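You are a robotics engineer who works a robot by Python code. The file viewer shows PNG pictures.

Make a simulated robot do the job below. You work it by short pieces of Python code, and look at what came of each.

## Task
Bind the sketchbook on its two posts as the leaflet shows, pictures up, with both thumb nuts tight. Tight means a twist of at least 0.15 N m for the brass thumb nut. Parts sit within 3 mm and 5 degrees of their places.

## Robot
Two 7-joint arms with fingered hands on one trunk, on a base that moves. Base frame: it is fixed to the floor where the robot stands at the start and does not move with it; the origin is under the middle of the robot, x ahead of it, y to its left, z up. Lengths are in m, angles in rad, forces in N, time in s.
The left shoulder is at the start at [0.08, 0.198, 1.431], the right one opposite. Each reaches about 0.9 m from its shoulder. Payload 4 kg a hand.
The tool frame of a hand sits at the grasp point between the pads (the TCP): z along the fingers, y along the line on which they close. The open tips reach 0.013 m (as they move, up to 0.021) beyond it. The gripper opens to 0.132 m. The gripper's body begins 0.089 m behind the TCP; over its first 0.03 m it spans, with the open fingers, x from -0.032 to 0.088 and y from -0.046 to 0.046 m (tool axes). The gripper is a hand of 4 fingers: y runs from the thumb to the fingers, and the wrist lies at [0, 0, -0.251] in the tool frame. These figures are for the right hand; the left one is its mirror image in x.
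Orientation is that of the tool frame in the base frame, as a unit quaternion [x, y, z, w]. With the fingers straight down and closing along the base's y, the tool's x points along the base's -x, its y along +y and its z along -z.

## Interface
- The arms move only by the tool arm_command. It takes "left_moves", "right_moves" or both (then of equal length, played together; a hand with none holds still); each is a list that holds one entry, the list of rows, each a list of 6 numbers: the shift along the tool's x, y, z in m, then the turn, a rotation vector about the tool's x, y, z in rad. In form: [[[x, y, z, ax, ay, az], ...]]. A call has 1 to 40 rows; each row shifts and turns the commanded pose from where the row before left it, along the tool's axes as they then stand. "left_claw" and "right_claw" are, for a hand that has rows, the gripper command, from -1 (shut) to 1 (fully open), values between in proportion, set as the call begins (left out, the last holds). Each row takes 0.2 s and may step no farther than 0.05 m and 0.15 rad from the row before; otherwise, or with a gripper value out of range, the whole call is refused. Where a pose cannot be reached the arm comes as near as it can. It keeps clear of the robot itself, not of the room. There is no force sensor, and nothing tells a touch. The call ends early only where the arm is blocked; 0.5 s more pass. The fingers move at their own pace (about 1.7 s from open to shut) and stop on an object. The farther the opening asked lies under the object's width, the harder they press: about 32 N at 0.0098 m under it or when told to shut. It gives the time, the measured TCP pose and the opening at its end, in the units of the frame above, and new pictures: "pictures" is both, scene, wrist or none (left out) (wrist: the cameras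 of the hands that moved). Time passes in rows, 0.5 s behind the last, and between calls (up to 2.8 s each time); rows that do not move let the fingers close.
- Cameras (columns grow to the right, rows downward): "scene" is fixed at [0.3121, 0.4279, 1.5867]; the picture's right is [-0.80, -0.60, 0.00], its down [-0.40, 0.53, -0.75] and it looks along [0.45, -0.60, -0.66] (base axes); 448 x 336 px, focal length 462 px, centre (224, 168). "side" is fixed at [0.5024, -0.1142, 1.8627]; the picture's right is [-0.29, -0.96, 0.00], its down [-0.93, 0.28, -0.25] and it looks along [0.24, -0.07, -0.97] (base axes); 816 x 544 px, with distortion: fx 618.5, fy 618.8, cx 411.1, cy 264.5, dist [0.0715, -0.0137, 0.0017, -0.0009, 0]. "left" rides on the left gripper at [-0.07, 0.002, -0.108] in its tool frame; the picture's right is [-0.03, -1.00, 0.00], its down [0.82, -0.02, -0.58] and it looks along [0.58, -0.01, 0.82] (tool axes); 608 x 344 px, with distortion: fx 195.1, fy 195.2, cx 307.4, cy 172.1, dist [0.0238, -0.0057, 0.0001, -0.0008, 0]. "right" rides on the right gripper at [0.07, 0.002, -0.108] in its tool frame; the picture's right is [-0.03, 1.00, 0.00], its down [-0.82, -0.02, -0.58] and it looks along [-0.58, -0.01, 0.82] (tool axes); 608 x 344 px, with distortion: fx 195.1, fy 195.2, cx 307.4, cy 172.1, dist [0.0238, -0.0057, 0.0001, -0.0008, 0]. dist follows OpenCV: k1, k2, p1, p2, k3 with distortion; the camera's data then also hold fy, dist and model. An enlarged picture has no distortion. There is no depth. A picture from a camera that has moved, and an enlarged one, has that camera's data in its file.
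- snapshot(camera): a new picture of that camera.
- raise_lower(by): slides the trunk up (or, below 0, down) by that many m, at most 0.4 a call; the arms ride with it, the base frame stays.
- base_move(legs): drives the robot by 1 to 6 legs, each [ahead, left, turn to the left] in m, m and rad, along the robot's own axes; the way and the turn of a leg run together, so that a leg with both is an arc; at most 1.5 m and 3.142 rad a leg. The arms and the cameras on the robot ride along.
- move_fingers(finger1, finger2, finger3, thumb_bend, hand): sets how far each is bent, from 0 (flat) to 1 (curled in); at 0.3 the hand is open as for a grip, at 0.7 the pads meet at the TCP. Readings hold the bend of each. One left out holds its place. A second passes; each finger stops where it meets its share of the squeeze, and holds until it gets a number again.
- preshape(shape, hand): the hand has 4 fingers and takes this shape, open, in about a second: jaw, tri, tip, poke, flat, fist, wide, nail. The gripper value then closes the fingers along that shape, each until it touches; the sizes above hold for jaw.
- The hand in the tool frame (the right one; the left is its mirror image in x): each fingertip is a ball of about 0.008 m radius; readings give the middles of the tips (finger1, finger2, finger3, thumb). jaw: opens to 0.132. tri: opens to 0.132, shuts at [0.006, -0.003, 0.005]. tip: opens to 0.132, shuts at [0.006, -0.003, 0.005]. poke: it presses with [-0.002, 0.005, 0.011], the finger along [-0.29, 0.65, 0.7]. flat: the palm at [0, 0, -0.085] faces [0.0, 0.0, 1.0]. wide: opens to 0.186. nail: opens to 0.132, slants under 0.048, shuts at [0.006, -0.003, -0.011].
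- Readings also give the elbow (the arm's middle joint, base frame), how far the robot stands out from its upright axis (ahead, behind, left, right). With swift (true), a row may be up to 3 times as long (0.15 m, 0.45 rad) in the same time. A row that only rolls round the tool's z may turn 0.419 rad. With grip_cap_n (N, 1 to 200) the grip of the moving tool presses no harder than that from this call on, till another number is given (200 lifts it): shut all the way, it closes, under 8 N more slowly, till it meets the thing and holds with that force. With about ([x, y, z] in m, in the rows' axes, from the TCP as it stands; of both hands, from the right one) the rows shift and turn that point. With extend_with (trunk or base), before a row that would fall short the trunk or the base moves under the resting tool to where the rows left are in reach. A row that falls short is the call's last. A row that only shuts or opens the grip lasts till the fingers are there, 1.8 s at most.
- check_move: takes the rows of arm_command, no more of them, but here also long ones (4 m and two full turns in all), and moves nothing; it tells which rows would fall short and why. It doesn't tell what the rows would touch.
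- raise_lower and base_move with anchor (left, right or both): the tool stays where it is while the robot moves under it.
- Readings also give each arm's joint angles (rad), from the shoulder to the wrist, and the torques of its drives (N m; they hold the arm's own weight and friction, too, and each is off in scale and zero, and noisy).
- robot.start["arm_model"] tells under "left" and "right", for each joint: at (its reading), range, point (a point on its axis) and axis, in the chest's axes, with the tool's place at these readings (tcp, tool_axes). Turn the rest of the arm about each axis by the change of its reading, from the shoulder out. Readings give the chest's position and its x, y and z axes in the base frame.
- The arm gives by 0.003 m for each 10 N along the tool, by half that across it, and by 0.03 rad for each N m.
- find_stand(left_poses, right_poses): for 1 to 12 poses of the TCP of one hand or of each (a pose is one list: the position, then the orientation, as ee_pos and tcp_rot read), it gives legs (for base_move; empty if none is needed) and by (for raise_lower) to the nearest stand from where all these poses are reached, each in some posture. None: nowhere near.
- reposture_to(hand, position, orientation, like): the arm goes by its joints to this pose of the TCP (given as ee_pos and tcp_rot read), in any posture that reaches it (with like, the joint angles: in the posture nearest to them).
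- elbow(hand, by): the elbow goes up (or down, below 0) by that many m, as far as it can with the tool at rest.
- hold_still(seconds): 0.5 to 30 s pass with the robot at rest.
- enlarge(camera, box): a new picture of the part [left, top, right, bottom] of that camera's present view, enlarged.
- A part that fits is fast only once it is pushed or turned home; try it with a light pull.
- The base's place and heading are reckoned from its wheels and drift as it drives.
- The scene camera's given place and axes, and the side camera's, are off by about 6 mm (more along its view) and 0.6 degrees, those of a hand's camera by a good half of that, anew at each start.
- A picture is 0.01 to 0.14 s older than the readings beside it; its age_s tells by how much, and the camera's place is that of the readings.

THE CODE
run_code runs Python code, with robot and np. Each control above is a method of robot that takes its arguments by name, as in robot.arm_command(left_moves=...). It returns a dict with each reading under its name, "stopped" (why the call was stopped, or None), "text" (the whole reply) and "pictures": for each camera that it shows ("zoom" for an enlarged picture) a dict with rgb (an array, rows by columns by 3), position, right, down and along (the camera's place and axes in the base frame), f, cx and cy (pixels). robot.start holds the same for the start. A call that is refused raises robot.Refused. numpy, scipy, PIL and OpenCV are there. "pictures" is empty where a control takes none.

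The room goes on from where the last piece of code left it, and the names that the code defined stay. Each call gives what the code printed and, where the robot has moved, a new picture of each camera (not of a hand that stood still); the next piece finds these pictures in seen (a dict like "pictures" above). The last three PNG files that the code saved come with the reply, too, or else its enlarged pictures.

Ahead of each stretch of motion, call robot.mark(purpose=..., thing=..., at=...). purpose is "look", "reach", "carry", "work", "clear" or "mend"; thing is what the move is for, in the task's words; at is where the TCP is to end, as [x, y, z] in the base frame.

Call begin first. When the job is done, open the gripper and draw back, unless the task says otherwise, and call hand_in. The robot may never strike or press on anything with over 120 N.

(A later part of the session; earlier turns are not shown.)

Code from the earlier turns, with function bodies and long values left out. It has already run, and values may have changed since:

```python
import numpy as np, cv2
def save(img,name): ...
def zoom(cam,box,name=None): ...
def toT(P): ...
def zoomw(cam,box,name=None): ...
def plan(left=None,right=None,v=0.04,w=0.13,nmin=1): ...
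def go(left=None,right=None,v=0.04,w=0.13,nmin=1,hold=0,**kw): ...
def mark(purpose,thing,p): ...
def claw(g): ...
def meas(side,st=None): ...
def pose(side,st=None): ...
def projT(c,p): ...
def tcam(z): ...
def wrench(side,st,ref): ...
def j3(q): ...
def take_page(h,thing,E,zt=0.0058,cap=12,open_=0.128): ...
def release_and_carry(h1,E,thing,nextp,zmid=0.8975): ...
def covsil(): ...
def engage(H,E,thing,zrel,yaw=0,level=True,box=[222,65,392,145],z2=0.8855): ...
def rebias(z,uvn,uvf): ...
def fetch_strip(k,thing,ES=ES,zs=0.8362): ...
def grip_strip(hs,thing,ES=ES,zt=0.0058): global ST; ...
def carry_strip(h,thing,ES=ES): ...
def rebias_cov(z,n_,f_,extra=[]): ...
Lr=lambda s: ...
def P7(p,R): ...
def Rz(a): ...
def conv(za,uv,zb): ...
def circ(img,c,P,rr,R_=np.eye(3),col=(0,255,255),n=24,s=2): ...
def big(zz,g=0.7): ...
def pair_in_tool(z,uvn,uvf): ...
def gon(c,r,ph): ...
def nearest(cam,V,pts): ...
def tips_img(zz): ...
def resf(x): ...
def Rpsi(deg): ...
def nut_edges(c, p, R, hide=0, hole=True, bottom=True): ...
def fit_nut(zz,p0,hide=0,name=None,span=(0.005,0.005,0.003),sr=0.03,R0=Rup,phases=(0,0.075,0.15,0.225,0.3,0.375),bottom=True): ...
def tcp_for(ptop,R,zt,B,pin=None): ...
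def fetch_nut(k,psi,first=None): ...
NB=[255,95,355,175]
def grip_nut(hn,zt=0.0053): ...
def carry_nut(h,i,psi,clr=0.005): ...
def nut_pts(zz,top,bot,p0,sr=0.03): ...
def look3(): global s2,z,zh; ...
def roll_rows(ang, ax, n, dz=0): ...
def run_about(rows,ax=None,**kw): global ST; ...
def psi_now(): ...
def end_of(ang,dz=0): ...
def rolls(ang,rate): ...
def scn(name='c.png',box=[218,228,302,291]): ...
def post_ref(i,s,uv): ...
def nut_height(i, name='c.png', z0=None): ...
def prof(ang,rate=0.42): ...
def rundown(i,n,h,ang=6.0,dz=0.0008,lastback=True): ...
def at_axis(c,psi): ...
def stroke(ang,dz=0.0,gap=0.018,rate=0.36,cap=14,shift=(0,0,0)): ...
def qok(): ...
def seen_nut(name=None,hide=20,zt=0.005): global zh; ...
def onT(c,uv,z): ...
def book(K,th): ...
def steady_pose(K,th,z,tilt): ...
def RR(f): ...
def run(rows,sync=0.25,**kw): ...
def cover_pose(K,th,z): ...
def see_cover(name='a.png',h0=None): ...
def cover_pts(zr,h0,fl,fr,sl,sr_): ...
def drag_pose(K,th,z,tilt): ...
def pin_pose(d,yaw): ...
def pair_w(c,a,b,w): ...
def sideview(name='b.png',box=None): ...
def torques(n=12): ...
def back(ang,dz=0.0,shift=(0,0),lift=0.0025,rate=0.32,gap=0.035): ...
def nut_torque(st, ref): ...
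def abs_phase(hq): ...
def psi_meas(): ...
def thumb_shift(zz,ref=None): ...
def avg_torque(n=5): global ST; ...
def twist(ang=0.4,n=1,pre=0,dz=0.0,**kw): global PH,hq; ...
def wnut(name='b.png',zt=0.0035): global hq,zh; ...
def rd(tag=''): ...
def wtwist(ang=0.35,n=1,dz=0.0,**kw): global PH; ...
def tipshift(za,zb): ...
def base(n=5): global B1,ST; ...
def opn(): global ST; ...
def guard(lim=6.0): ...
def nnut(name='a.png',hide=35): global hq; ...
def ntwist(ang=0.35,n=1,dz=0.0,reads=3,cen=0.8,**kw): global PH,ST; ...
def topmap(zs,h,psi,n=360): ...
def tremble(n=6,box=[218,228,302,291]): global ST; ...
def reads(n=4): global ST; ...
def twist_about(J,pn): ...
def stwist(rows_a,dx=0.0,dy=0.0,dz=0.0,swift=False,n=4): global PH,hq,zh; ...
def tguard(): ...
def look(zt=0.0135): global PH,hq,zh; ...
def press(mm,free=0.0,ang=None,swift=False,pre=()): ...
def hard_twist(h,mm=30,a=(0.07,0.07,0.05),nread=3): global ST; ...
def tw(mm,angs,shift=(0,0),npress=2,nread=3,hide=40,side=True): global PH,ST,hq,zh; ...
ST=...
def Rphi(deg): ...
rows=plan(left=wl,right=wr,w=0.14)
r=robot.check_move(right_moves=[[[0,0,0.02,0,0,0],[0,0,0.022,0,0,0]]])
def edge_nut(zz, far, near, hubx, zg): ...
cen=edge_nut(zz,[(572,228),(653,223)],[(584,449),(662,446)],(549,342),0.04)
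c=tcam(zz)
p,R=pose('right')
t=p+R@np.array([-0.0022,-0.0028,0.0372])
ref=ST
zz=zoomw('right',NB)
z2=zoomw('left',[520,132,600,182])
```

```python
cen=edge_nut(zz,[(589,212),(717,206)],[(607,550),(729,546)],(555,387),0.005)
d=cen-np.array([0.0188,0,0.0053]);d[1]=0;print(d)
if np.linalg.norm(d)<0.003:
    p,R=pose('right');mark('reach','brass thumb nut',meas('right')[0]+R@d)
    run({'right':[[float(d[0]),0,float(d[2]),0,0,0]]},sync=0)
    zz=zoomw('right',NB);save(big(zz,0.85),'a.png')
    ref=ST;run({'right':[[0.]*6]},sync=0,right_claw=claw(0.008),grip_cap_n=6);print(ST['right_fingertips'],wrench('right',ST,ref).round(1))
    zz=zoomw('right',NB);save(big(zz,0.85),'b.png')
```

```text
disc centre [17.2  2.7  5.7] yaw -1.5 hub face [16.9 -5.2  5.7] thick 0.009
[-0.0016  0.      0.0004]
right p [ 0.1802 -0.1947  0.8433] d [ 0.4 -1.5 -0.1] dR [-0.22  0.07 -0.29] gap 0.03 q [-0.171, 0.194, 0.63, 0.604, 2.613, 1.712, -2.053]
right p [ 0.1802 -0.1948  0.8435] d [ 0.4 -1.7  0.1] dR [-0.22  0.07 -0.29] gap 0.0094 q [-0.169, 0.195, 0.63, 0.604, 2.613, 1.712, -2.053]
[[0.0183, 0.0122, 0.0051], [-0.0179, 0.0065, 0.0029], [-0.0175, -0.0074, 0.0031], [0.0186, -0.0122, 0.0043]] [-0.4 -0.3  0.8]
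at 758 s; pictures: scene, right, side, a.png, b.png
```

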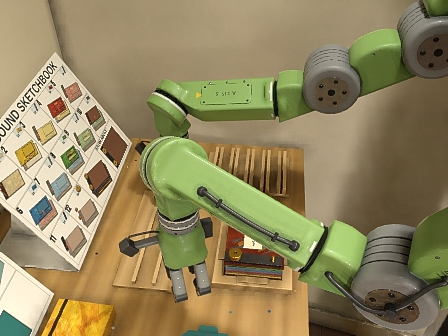

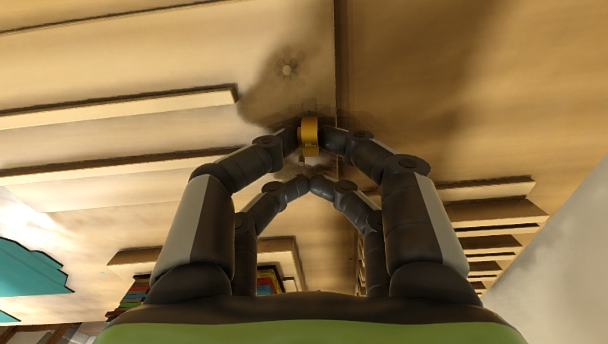

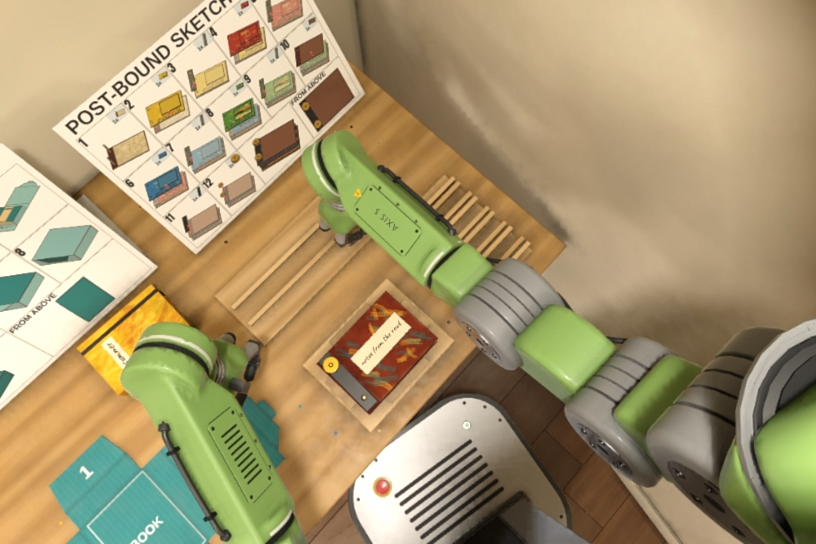

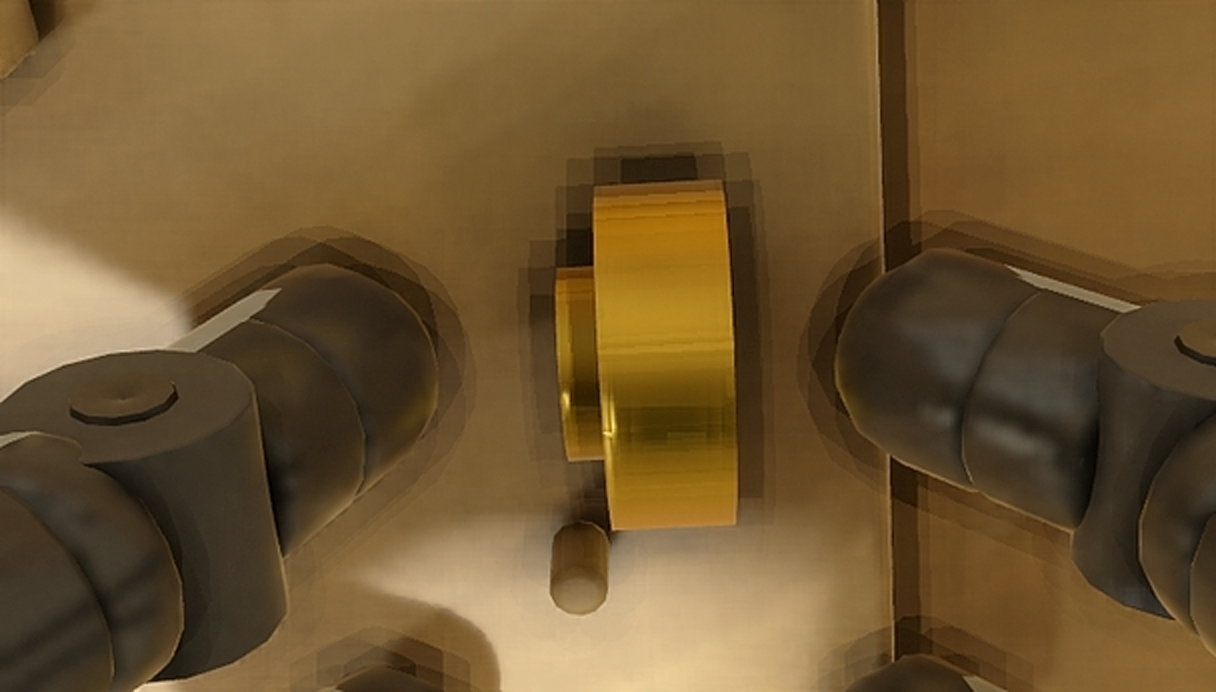

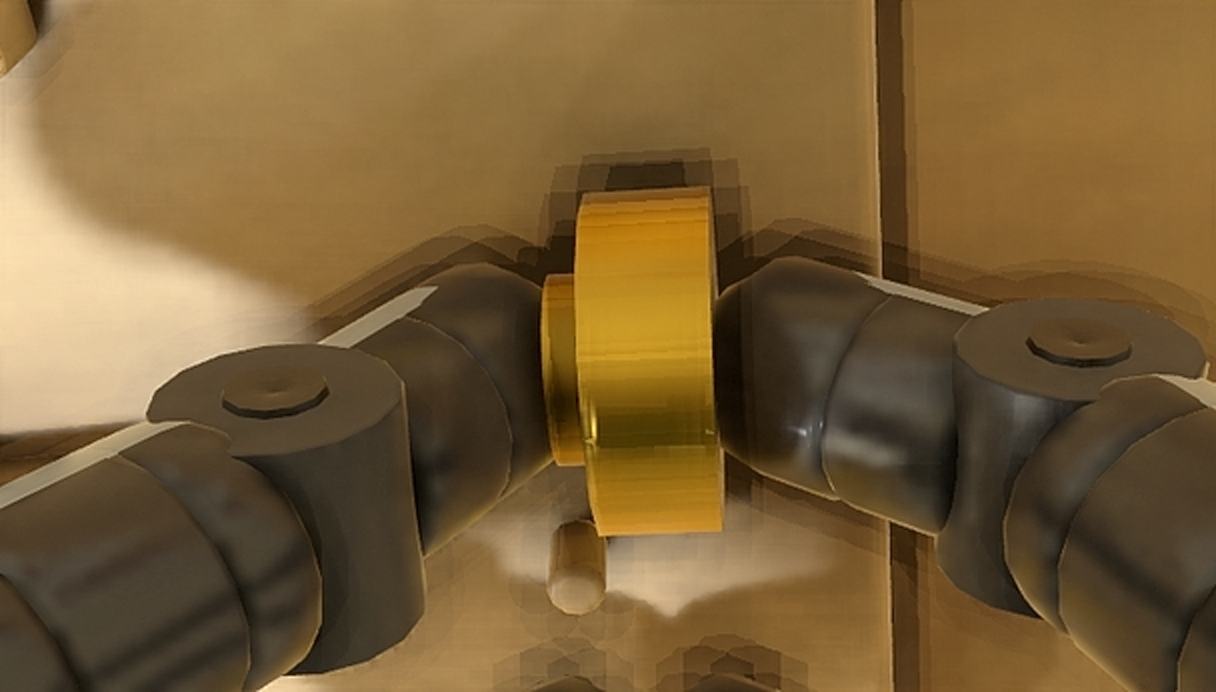

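```python
out=[]
for k,v in list(globals().items()):
    st=None
    if isinstance(v,dict) and 'st' in v and isinstance(v['st'],dict): st=v['st']
    elif isinstance(v,dict) and 'left_fingertips' in v and 'clock' in v: st=v
    if st and 'clock' in st: out.append((st['clock'],k,st))
seen_t=set()
for t_,k,st in sorted(out,key=lambda x:x[0]):
    if t_ in seen_t: continue
    seen_t.add(t_)
    f=np.array(st['left_fingertips'])*1000;g=np.array(st['right_fingertips'])*1000
    print('%.0f %-6s'%(t_,k),st['left_shape'],'L y',f[:,1].round(1),'z',f[:,2].round(1),'| R y',g[:,1].round(1),'z',g[:,2].round(1))
```

```text
4 st_    jaw L y [ 73.6  74.  -74.2 -73.7] z [4.4 5.4 5.2 5.3] | R y [ 73.9  74.9 -73.9 -74.6] z [4.8 4.1 4.9 5.1]
22 ct     jaw L y [ 58.4  58.3 -58.5 -60.3] z [6.  6.5 6.  5.8] | R y [ 16.7  16.5 -17.3 -18.4] z [5.1 5.2 5.6 5. ]
32 st     jaw L y [ 61.3  61.6 -67.8 -68.1] z [6.3 7.1 6.  5.3] | R y [ 16.7  16.5 -17.4 -18.2] z [5.1 5.2 5.2 5.2]
166 zN     jaw L y [ 70.8  70.9 -70.5 -71.2] z [4.7 5.8 6.2 4.8] | R y [ 17.6  18.1 -17.7 -18.8] z [5.3 4.4 5.6 4.4]
168 zN2    fingers L y [ 60.2  66.9 -67.7 -61.7] z [6.4 4.9 4.9 5.8] | R y [ 17.6  18.1 -17.7 -18.8] z [5.3 4.4 5.6 4.4]
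171 zn     fingers L y [ 60.2  66.9 -67.7 -61.7] z [6.4 4.9 4.9 5.8] | R y [ 17.6  18.1 -17.7 -18.8] z [5.3 4.4 5.6 4.4]
174 za     jaw L y [ 68.5  68.5 -69.1 -69.2] z [5.3 5.5 5.  5.5] | R y [ 17.6  18.1 -17.7 -18.8] z [5.3 4.4 5.6 4.4]
186 zo     jaw L y [ 17.    4.8  -5.1 -17.6] z [3.4 4.1 3.9 6.2] | R y [ 17.6  18.1 -17.7 -18.8] z [5.3 4.4 5.6 4.4]
187 cwz    jaw L y [ 17.    4.8  -5.1 -17.6] z [3.4 4.1 3.9 6.2] | R y [ 17.6  18.1 -17.7 -18.8] z [5.3 4.4 5.6 4.4]
262 zl     jaw L y [ 24.4  25.3 -24.9 -25.4] z [5.2 6.  5.2 4.9] | R y [ 17.6  18.1 -17.7 -18.8] z [5.3 4.4 5.6 4.4]
275 zf     jaw L y [ 24.4  25.3 -24.9 -25.4] z [5.2 6.  5.2 4.9] | R y [ 59.8  62.7 -62.9 -60.2] z [5.8 5.7 5.4 4.7]
278 cR_    jaw L y [ 24.4  25.3 -24.9 -25.4] z [5.2 6.  5.2 4.9] | R y [ 61.2  62.7 -62.9 -60.7] z [5.3 5.7 5.4 4.4]
281 zf2    jaw L y [ 24.4  25.3 -24.9 -25.4] z [5.2 6.  5.2 4.9] | R y [ 59.4  60.9 -61.7 -59.7] z [5.8 5.4 5.4 6.6]
293 zq     jaw L y [ 15.6  15.3 -15.1 -14.7] z [5.2 4.6 4.4 6.7] | R y [ 61.4  63.  -63.  -61.1] z [4.9 4.8 5.5 4.6]
302 g_     jaw L y [ 15.5   4.5  -5.  -16. ] z [4.  4.1 4.2 4.7] | R y [ 61.4  63.  -63.  -61.1] z [4.9 4.8 5.5 4.6]
306 free   jaw L y [ 26.   25.3 -25.2 -24.8] z [6.7 4.9 4.8 4.6] | R y [ 61.4  63.7 -62.4 -61.4] z [4.9 5.6 5.  4.1]
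314 zv     jaw L y [ 24.1  24.5 -23.2 -25. ] z [4.7 7.2 5.3 5.1] | R y [ 61.4  61.4 -61.8 -61.1] z [4.9 6.  5.2 5.9]
336 zc     jaw L y [  9.9  10.3  -9.4 -10.1] z [5.6 5.7 4.7 4.6] | R y [ 61.4  64.2 -61.9 -62.5] z [4.7 4.6 5.  5.3]
351 refR   nail L y [ 26.3  25.3 -26.2 -26.1] z [ -9.8 -11.6 -11.5  -9.7] | R y [ 65.7  65.8 -66.3 -66.6] z [5.6 4.9 5.2 4.3]
354 zr     nail L y [ 26.3  25.3 -26.2 -26.1] z [ -9.8 -11.6 -11.5  -9.7] | R y [ 50.2  55.1 -53.7 -49.6] z [5.7 3.8 3.9 4.7]
362 z_open nail L y [ 24.8  24.6 -24.9 -25. ] z [-11.1 -11.  -10.2 -11. ] | R y [ 50.2  54.5 -54.8 -49.6] z [5.7 5.1 5.  4.7]
433 z0     fingers L y [ 17.3  28.6 -29.1 -18.6] z [5.4 5.  5.3 5.8] | R y [ 50.2  55.3 -55.1 -49.6] z [5.7 4.8 5.3 4.7]
437 z1     fingers L y [ 17.3  28.6 -29.1 -16.6] z [5.4 5.  5.3 6. ] | R y [ 50.2  54.4 -55.1 -49.6] z [5.7 4.7 5.3 4.7]
444 zlast  fingers L y [ 18.1  28.6 -29.1 -16.7] z [5.7 5.  5.3 5.7] | R y [ 50.2  55.  -53.9 -49.6] z [5.7 4.3 4.7 4.7]
556 zp     fingers L y [  6.9  29.3 -29.1  -9.4] z [3.6 5.8 5.3 6. ] | R y [ 50.2  54.7 -55.4 -49.6] z [5.7 5.5 4.1 4.7]
638 zh     fingers L y [  7.1  29.3 -29.1  -8.4] z [4.7 5.8 5.3 5.3] | R y [ 50.2  55.1 -54.4 -49.6] z [5.7 5.3 4.6 4.7]
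737 zz2    nail L y [ 7.6  5.9 -6.1 -7.5] z [-10.6 -11.2 -11.6 -12.2] | R y [ 50.2  55.8 -54.3 -49.6] z [5.7 4.  4.9 4.7]
754 c      nail L y [ 13.8  14.2 -13.5 -13.6] z [-10.9 -11.  -11.  -11.6] | R y [ 21.6  23.6 -23.  -23. ] z [4.6 5.  4.9 5. ]
756 z2     nail L y [ 13.8  14.2 -13.5 -13.6] z [-10.9 -11.  -11.  -11.6] | R y [ 21.6  23.6 -23.  -23. ] z [4.6 5.  4.9 5. ]
756 ref    nail L y [ 13.8  14.2 -13.5 -13.6] z [-10.9 -11.  -11.  -11.6] | R y [ 21.6  23.6 -23.  -23. ] z [4.6 5.  4.9 5. ]
758 ST     nail L y [ 13.8  14.2 -13.5 -13.6] z [-10.9 -11.  -11.  -11.6] | R y [ 12.2   6.5  -7.4 -12.2] z [5.1 2.9 3.1 4.3]
at 758 s; pictures: none, as the robot has not moved
```

```python
p,R=pose('right');mark('carry','brass thumb nut',[0.108,-0.113,0.8405])
go(right=[(p+[0,0,0.02],R)],v=0.007,sync=0);print(ST['right_fingertips'])
zz=zoomw('right',NB);save(big(zz,0.85),'a.png')
```

```text
right p [ 0.1826 -0.194   0.8617] d [ 2.8 -0.8 -1.7] dR [-0.22  0.07 -0.29] gap 0.0076 q [-0.171, 0.166, 0.689, 0.625, 2.581, 1.782, -2.084]
[[0.0176, 0.0123, 0.0053], [-0.0181, 0.0066, 0.004], [-0.0179, -0.0083, 0.0042], [0.0186, -0.0122, 0.0043]]
at 759 s; pictures: scene, right, side, a.png
```

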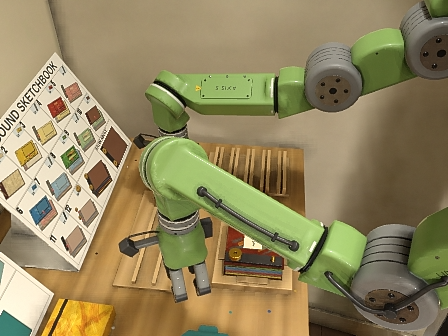

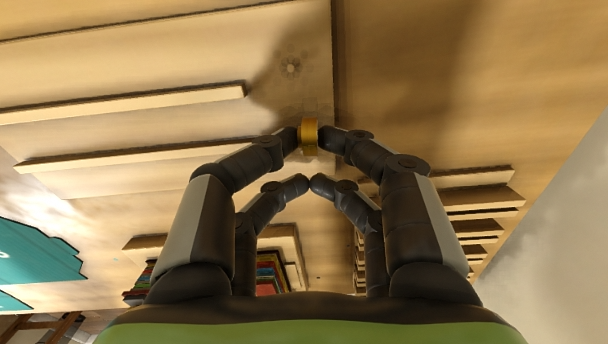

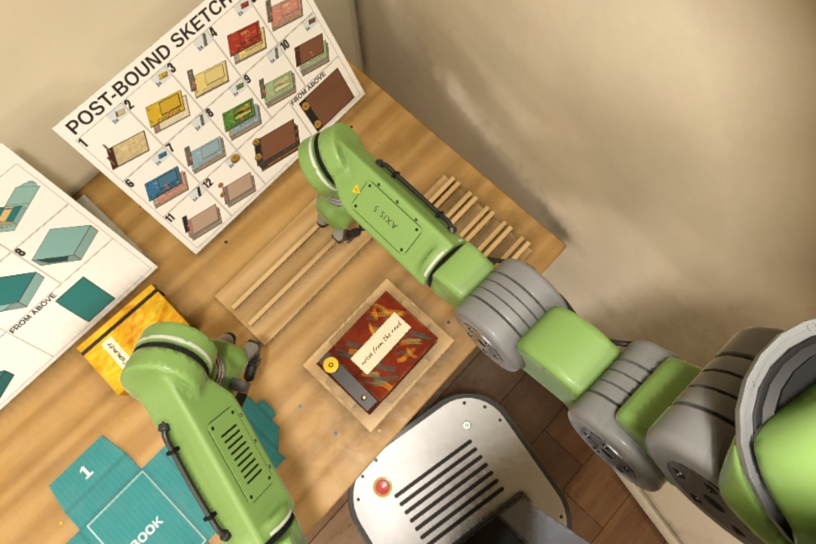

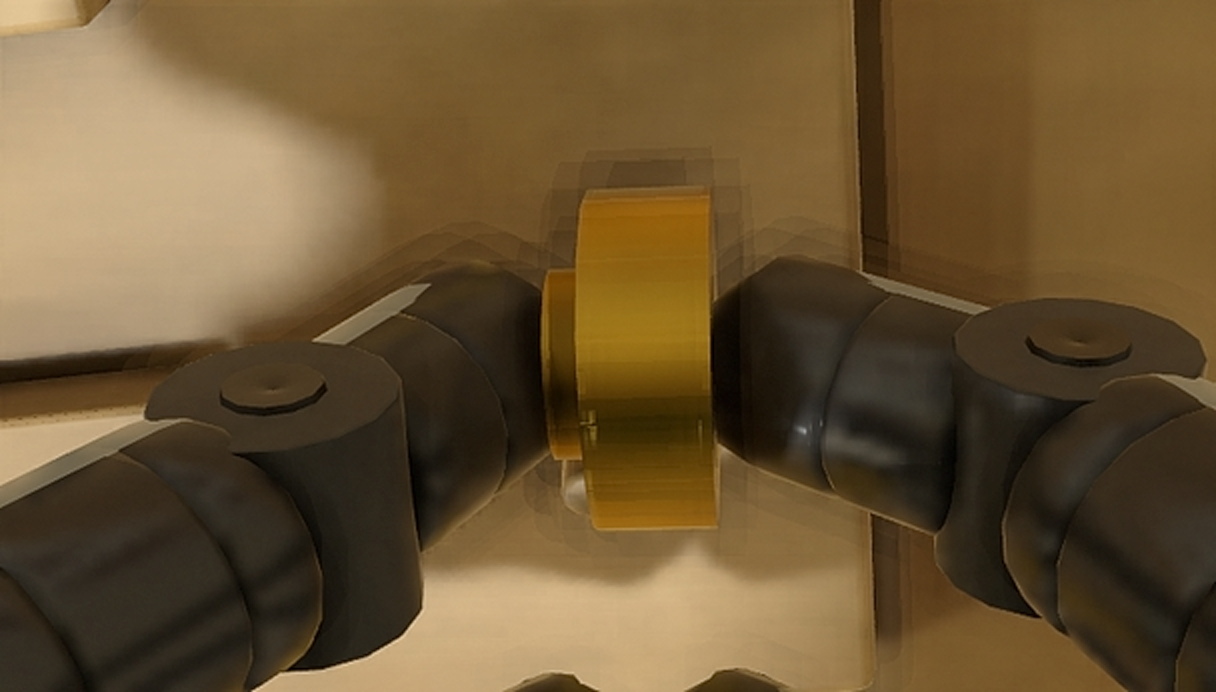

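```python
p,R=pose('right');Rg=Rphi(0);t=np.array([0.1075,-0.125,0.8425])
wp=[([0.15,-0.178,0.864],Rphi(-3)),([0.111,-0.132,0.860],Rphi(-0.3)),(t,Rg,0.007)]
rows=plan(right=wp,v=0.025);r=robot.check_move(right_moves=[rows['right']]);print(r['text'][:40])
if 'every row is in reach' in r['text']:
    mark('carry','brass thumb nut',t-[0,0,0.002]);run(rows,sync=0);ref=ST;print(ST['right_fingertips'])
    zz=zoomw('right',NB);save(big(zz,0.85),'a.png')
    z=zoom('side',[335,240,405,300]);save(big(z,0.6),'b.png')
```

```text
every row is in reach
right fingertips a
right p [ 0.1097 -0.1261  0.8426] d [ 2.2 -1.1  0.1] dR [-0.22  0.06 -0.28] gap 0.0089 q [-0.33, -0.155, 0.82, 0.838, 2.567, 1.815, -2.021]
[[0.0176, 0.0123, 0.0053], [-0.0182, 0.0076, 0.0035], [-0.0181, -0.0077, 0.0031], [0.0186, -0.0122, 0.0043]]
at 761 s; pictures: scene, right, side, a.png, b.png
```

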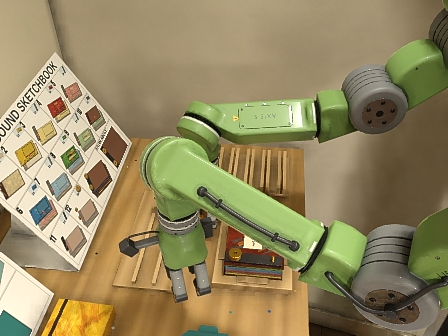

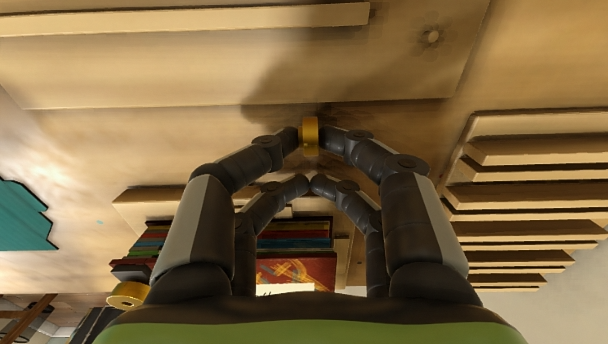

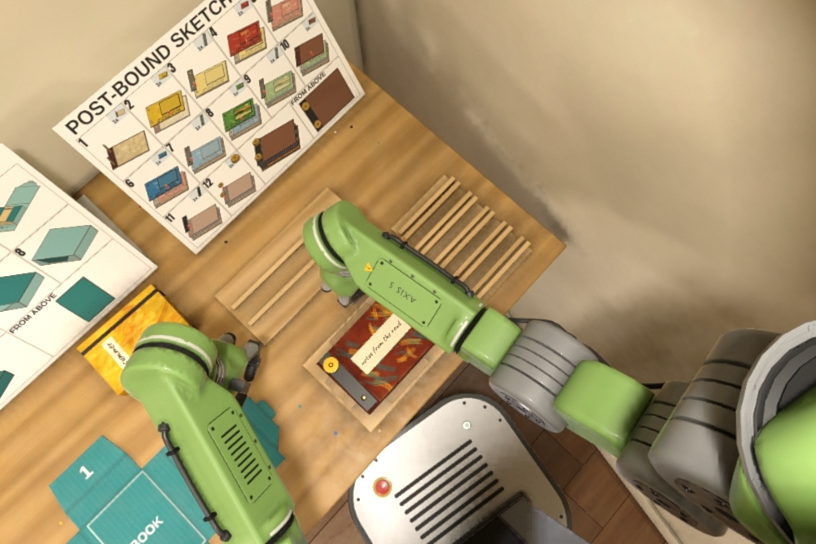

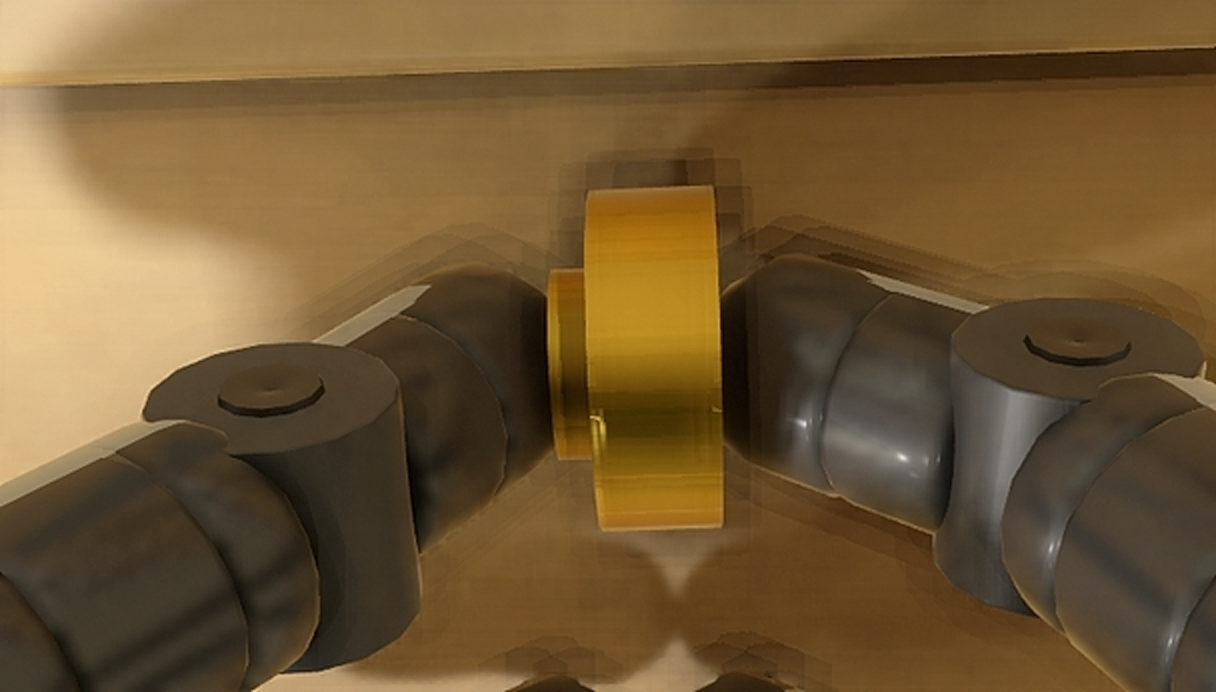

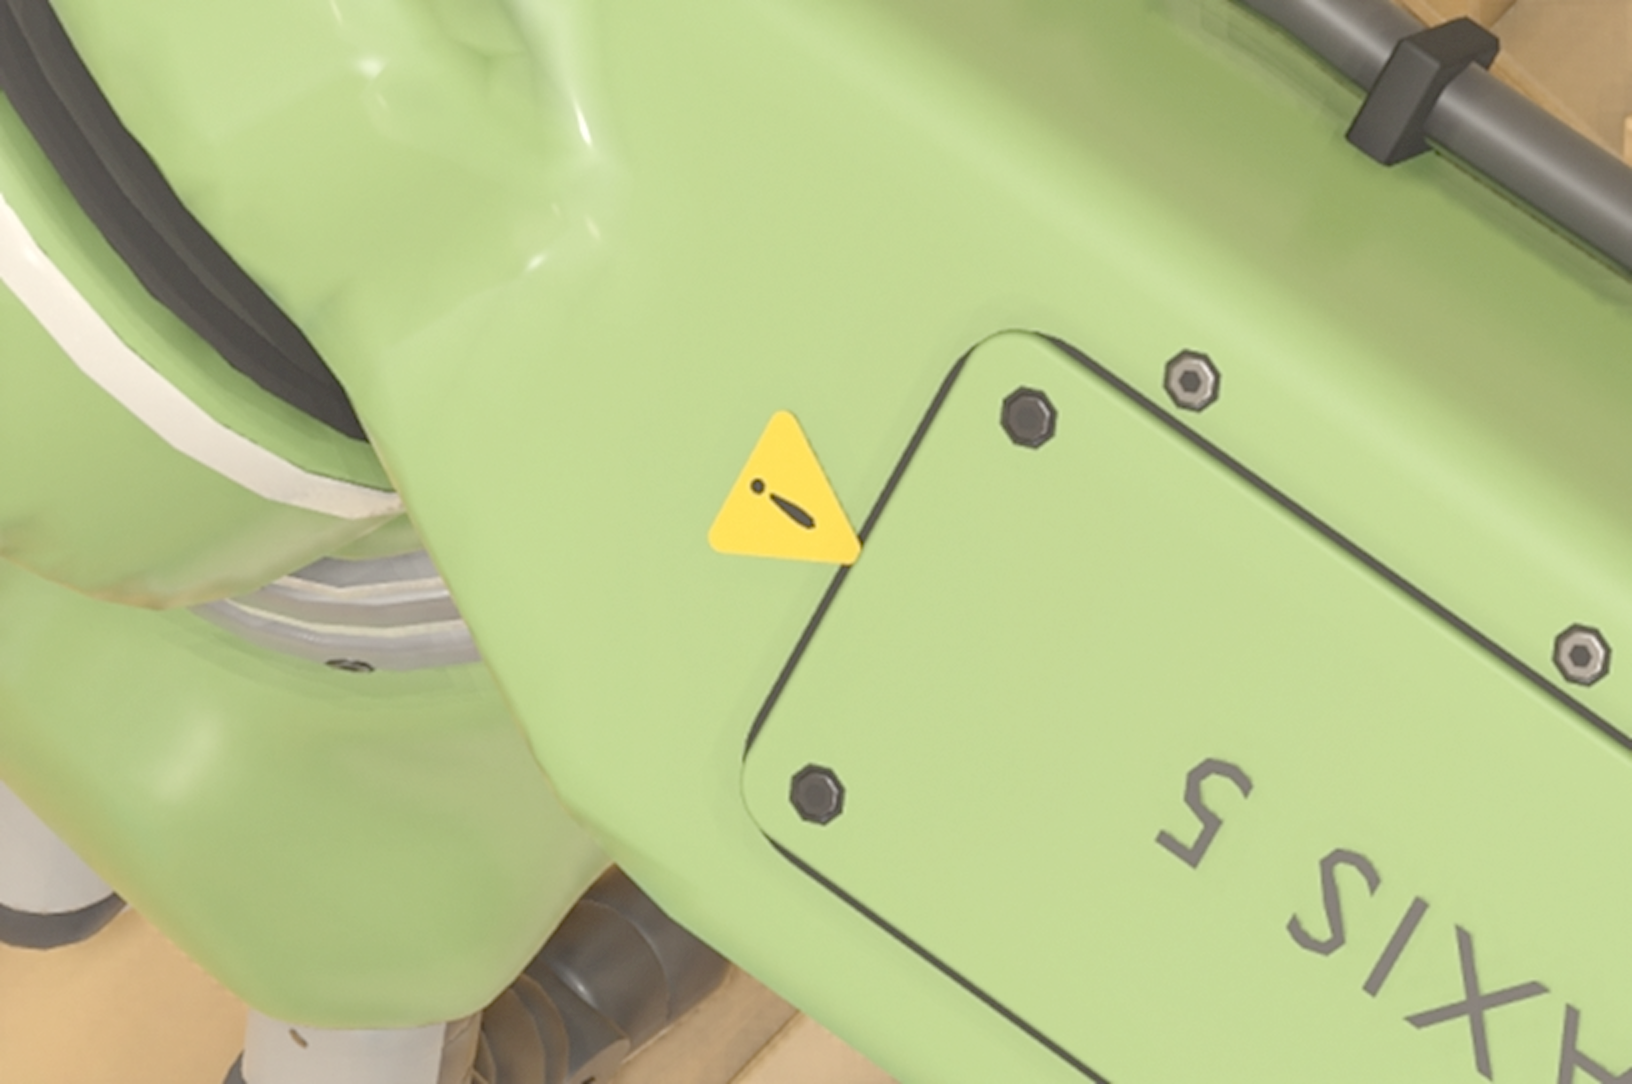

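```python
mark('carry','brass thumb nut',meas('right')[0]-[0,0,0.003])
run({'right':[[0,0,0.0016,0,0,0],[0,0,0.0014,0,0,0]]},sync=0);print(wrench('right',ST,ref).round(1),ST['right_fingertips'])
z0=zz;zz=zoomw('right',NB);save(big(zz,0.85),'a.png')
def goldc(z):
    im=z['rgb'].astype(float);m=(im[...,0]>110)&(im[...,2]<0.22*im[...,0]);m[:,:290]=0;m[:,365:]=0;ys=np.nonzero(m.sum(1)>30)[0];return ys.min(),ys.max()
print(goldc(z0),goldc(zz))
```

```text
right p [ 0.1086 -0.1255  0.839 ] d [ 1.1 -0.5 -0.5] dR [-0.22  0.06 -0.39] gap 0.0089 q [-0.33, -0.152, 0.812, 0.836, 2.573, 1.806, -2.014]
[ 1.1 -0.4 -0.8] [[0.0176, 0.0123, 0.0053], [-0.0182, 0.0076, 0.0035], [-0.0181, -0.0077, 0.0031], [0.0186, -0.0122, 0.0043]]
(np.int64(97), np.int64(262)) (np.int64(97), np.int64(262))
at 762 s; pictures: scene, right, side, a.png
```

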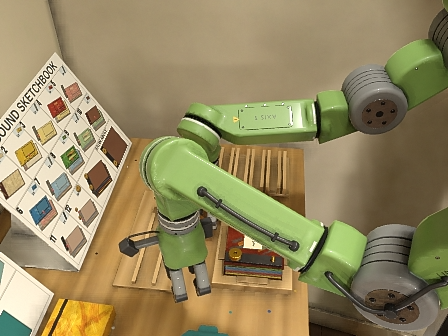

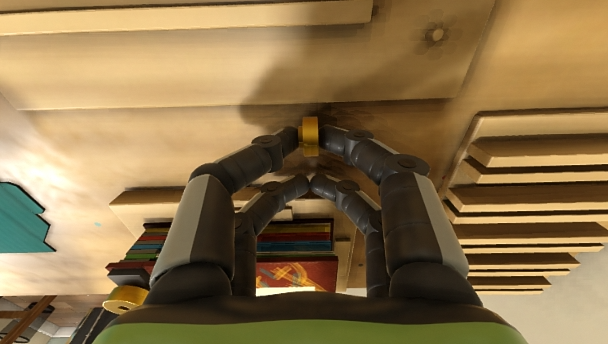

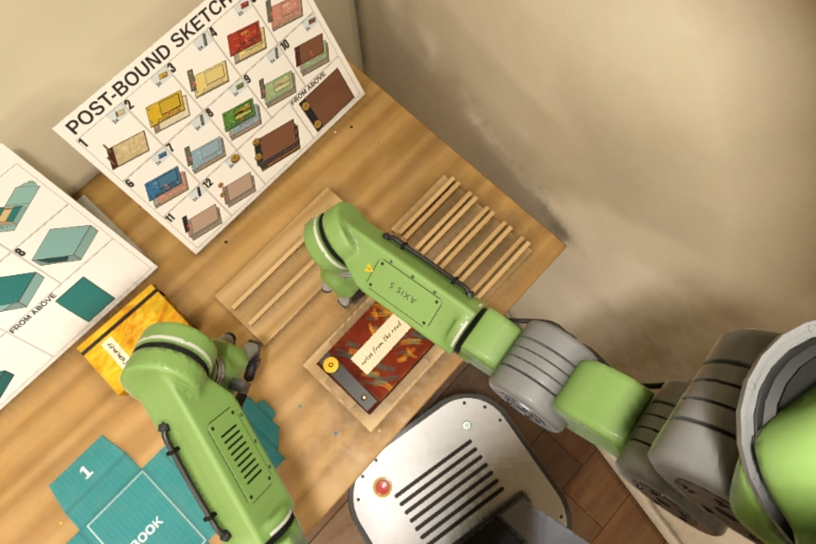

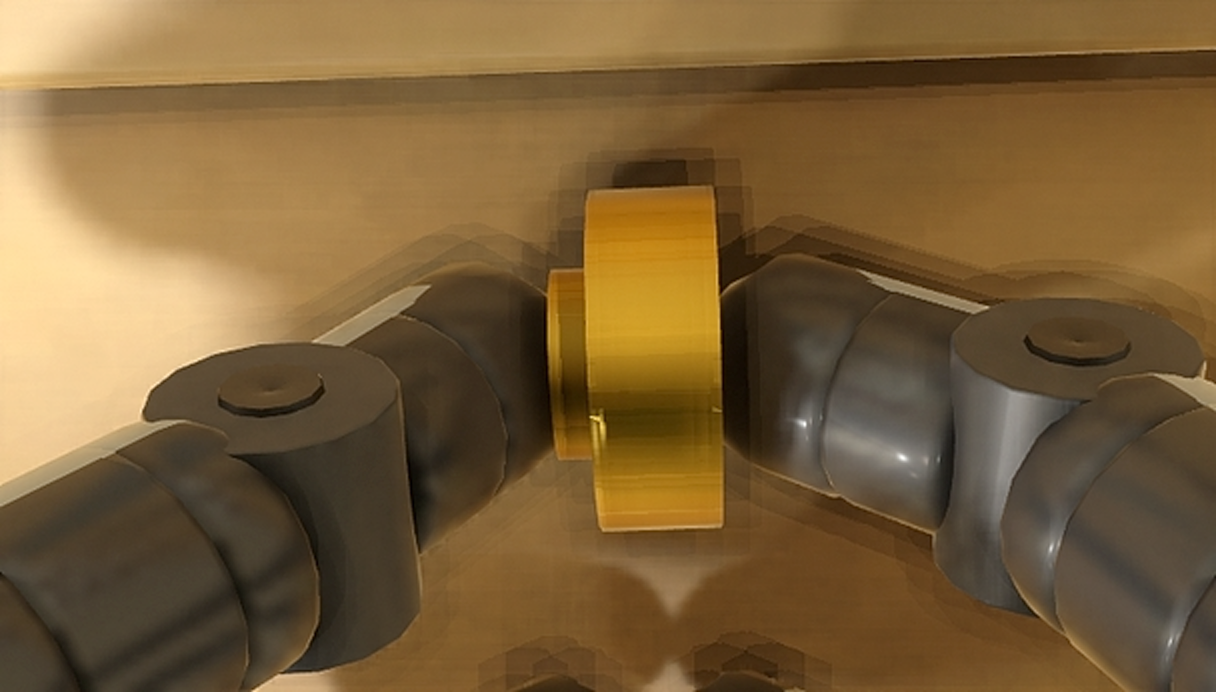

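```python
mark('carry','brass thumb nut',meas('right')[0]-[0,0,0.003])
b0=goldc(zz)
for k in range(3):
    run({'right':[[0,0,0.0014,0,0,0]]},sync=0);F=wrench('right',ST,ref);z0=zz;zz=zoomw('right',NB);b=goldc(zz);print(F.round(1),b)
    if F[2]>1.5 or abs(b[0]-b0[0])+abs(b[1]-b0[1])>=2: break
save(big(zz,0.85),'a.png')
```

```text
right p [ 0.1085 -0.1254  0.8377] d [ 1.  -0.4 -0.4] dR [-0.22  0.06 -0.39] gap 0.0089 q [-0.33, -0.15, 0.806, 0.834, 2.576, 1.799, -2.011]
[-1.  -0.3  1.2] (np.int64(97), np.int64(262))
right p [ 0.1098 -0.1252  0.8362] d [ 2.3 -0.2 -0.5] dR [-0.22  0.06 -0.39] gap 0.0089 q [-0.33, -0.148, 0.805, 0.834, 2.578, 1.796, -2.011]
[-0.2  0.6  0.4] (np.int64(97), np.int64(262))
right p [ 0.1086 -0.1251  0.8343] d [ 1.1 -0.1 -1. ] dR [-0.14 -0.08 -0.39] gap 0.0089 q [-0.33, -0.147, 0.799, 0.833, 2.581, 1.789, -2.007]
[-1.1 -0.1  3.7] (np.int64(100), np.int64(267))
at 763 s; pictures: scene, right, side, a.png
```

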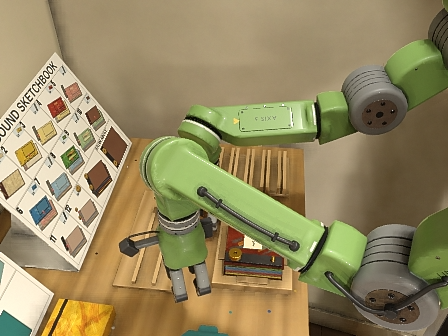

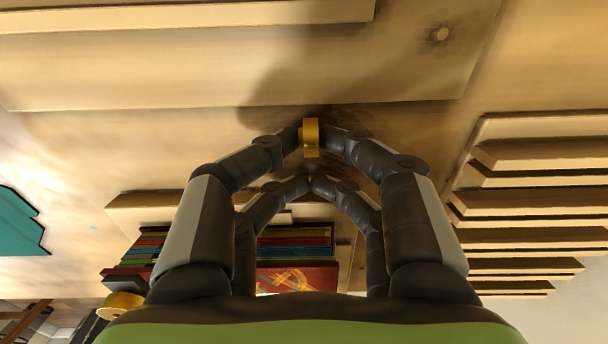

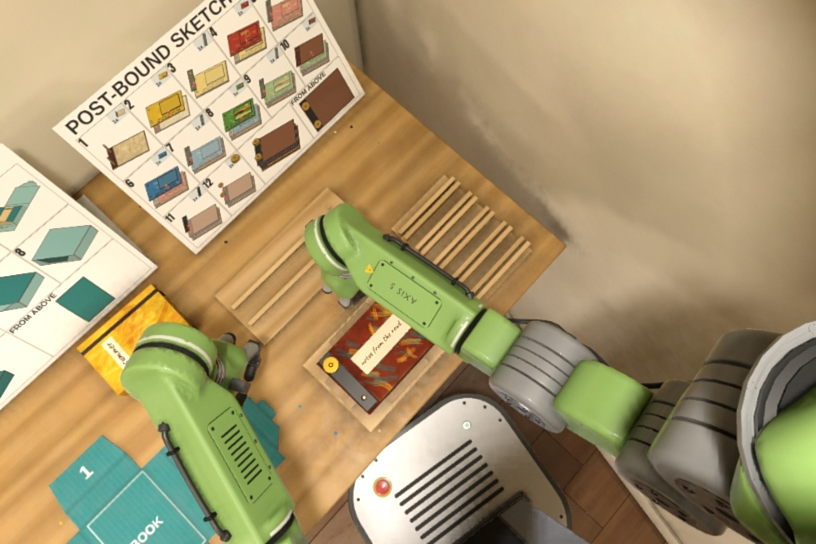

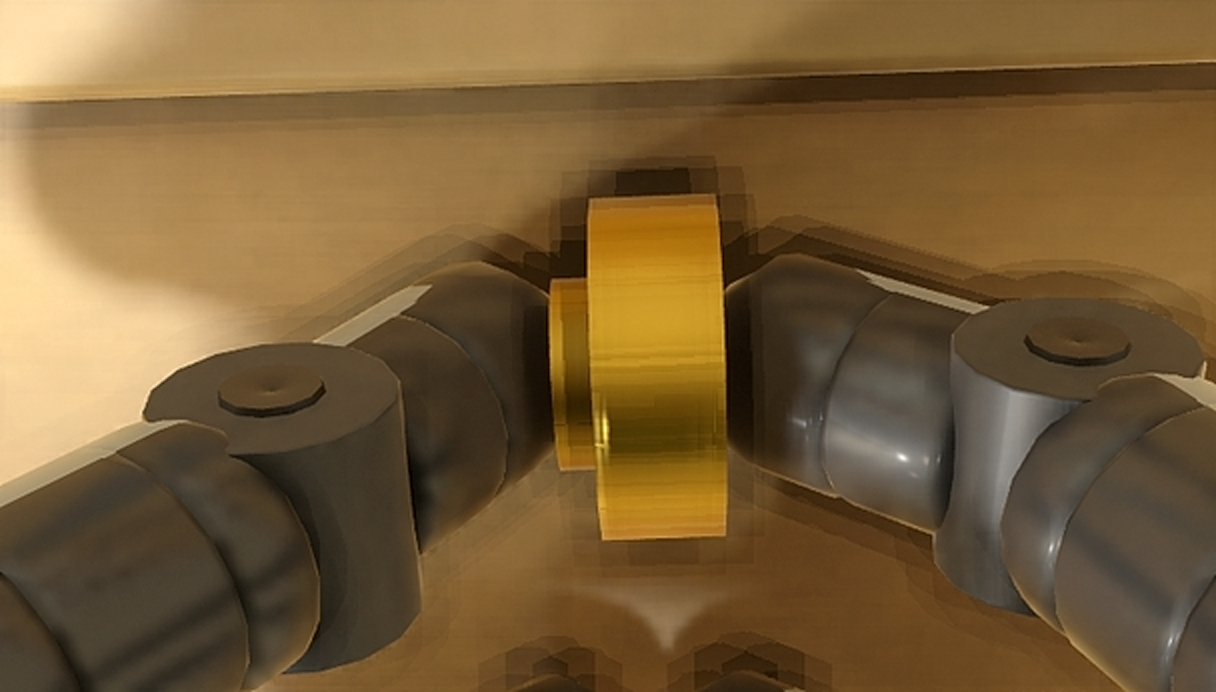

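```python
mark('mend','brass thumb nut',meas('right')[0]+[0,0.021,0.011])
rows=[[0,0,-0.001,0,0,0],[0.]*6,[0.]*6,[0.]*6,[0,-0.002,-0.005,0,0,0],[0,-0.004,-0.005,0,0,0],[0,-0.004,0,0,0,0],[0,-0.004,0,0,0,0],[0,-0.004,0,0,0,0],[0,-0.003,-0.001,0,0,0]]
run({'right':rows},sync=0,right_claw=claw(0.035),grip_cap_n=14);print(ST['right_fingertips'])
zz=zoomw('right',[245,85,365,185]);save(big(zz,0.85),'a.png')
```

```text
right p [ 0.1094 -0.1067  0.8468] d [ 1.9 -2.7 -0.5] dR [-0.22  0.06 -0.39] gap 0.0348 q [-0.379, -0.152, 0.822, 0.845, 2.56, 1.833, -1.977]
[[0.0176, 0.0264, 0.0043], [-0.0178, 0.0244, 0.0044], [-0.0181, -0.0245, 0.005], [0.0181, -0.0248, 0.0051]]
at 766 s; pictures: scene, right, side, a.png
```

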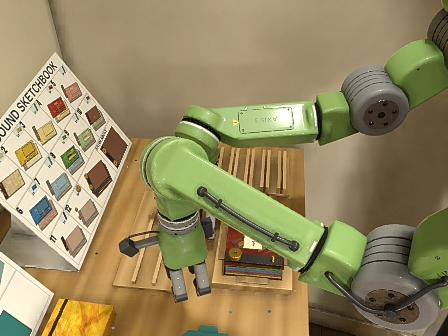

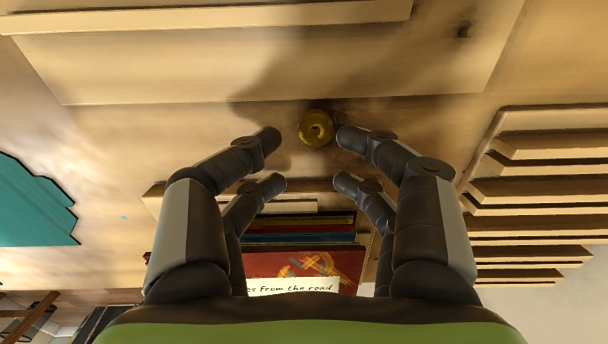

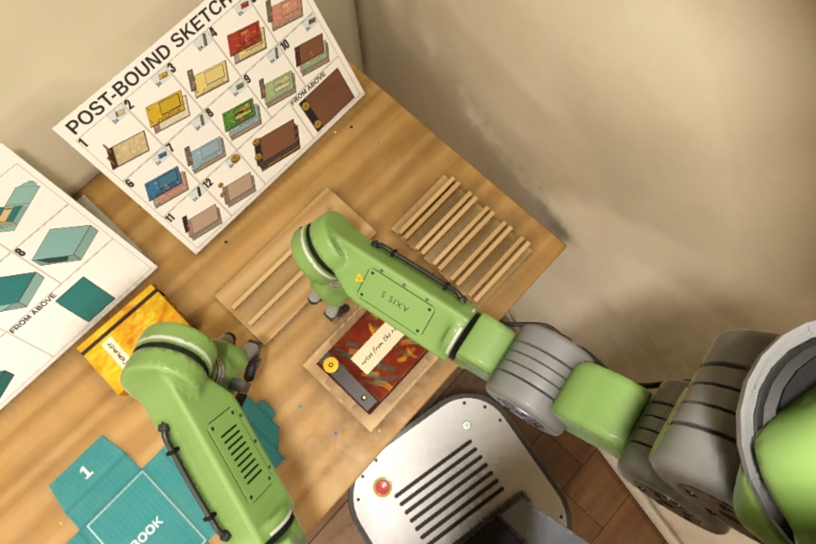

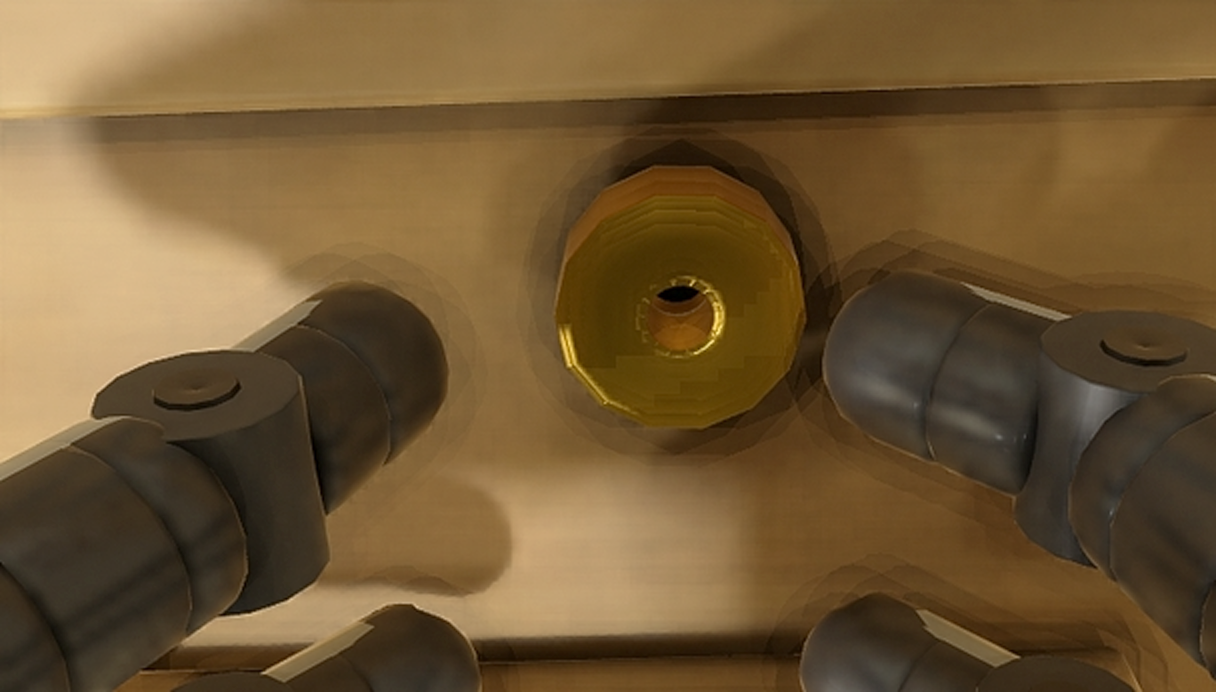

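```python
cenL=edge_nut(z0,[(586,192),(713,186)],[(598,531),(723,527)],(550,364),0.005)
hn=fit_nut(zz,[0.017,0.006,0.017],name='a.png');p,R=meas('right');print(p+R@hn[0])
```

```text
disc centre [18.4  2.3  6.5] yaw -0.8 hub face [18.4 -5.5  6.5] thick 0.0089
nut top in tool [18.2   5.82 16.3 ] tilt [ 0.1 -0.7] phase 15.2 score 0.86
[ 0.1276 -0.1127  0.8305]
at 766 s; pictures: a.png
```

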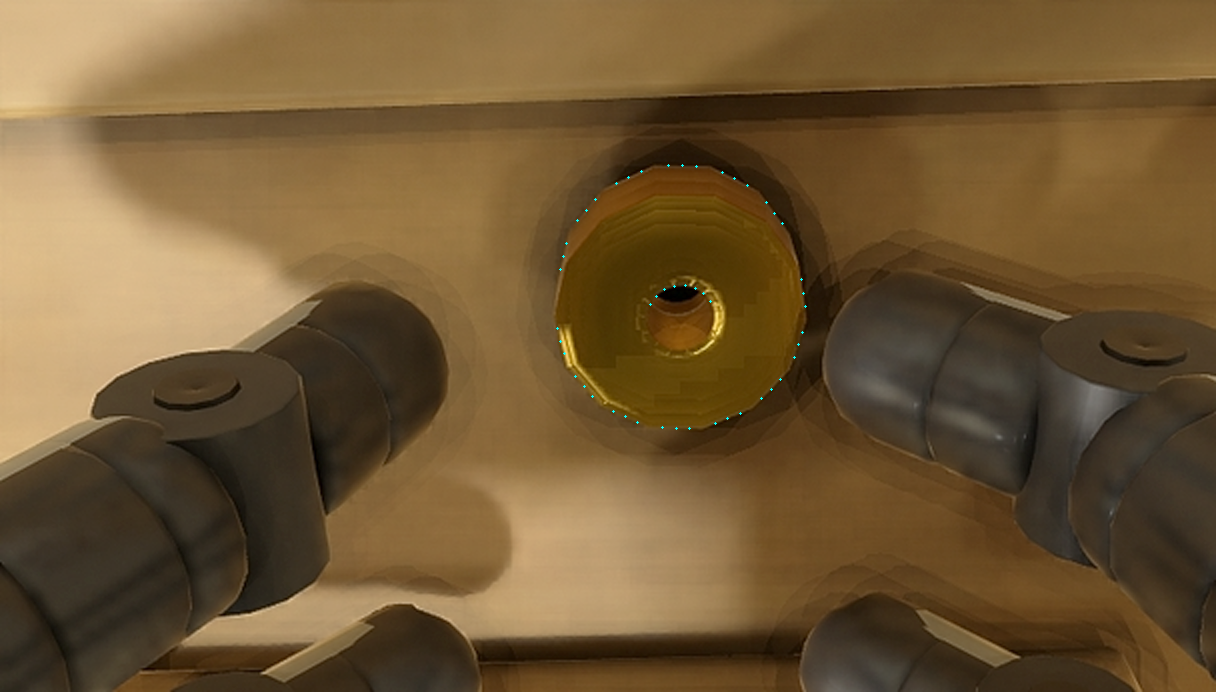

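```python
mark('reach','brass thumb nut',meas('right')[0]+[0,-0.0048,-0.013]);ref=ST
run({'right':[[-0.0001,0.002,0.001,0,0,0],[-0.0002,0.0018,0.003,0,0,0],[0,0.0004,0.004,0,0,0],[0,0,0.003,0,0,0],[0,0,0.0018,0,0,0]]},sync=0);print(wrench('right',ST,ref).round(1))
zz=zoomw('right',NB);h=fit_nut(zz,[0.0187,0.001,0.0035],name='a.png',span=(0.003,0.003,0.003),hide=15)
```

```text
right p [ 0.1089 -0.1102  0.8343] d [ 1.7 -2.  -0.2] dR [-0.22  0.06 -0.39] gap 0.0348 q [-0.368, -0.131, 0.787, 0.827, 2.581, 1.789, -1.969]
[-3.4 -1.6  4.3]
nut top in tool [17.87  1.45  3.89] tilt [ 0.3 -0.7] phase 15.5 score 0.89
at 768 s; pictures: scene, right, side, a.png
```

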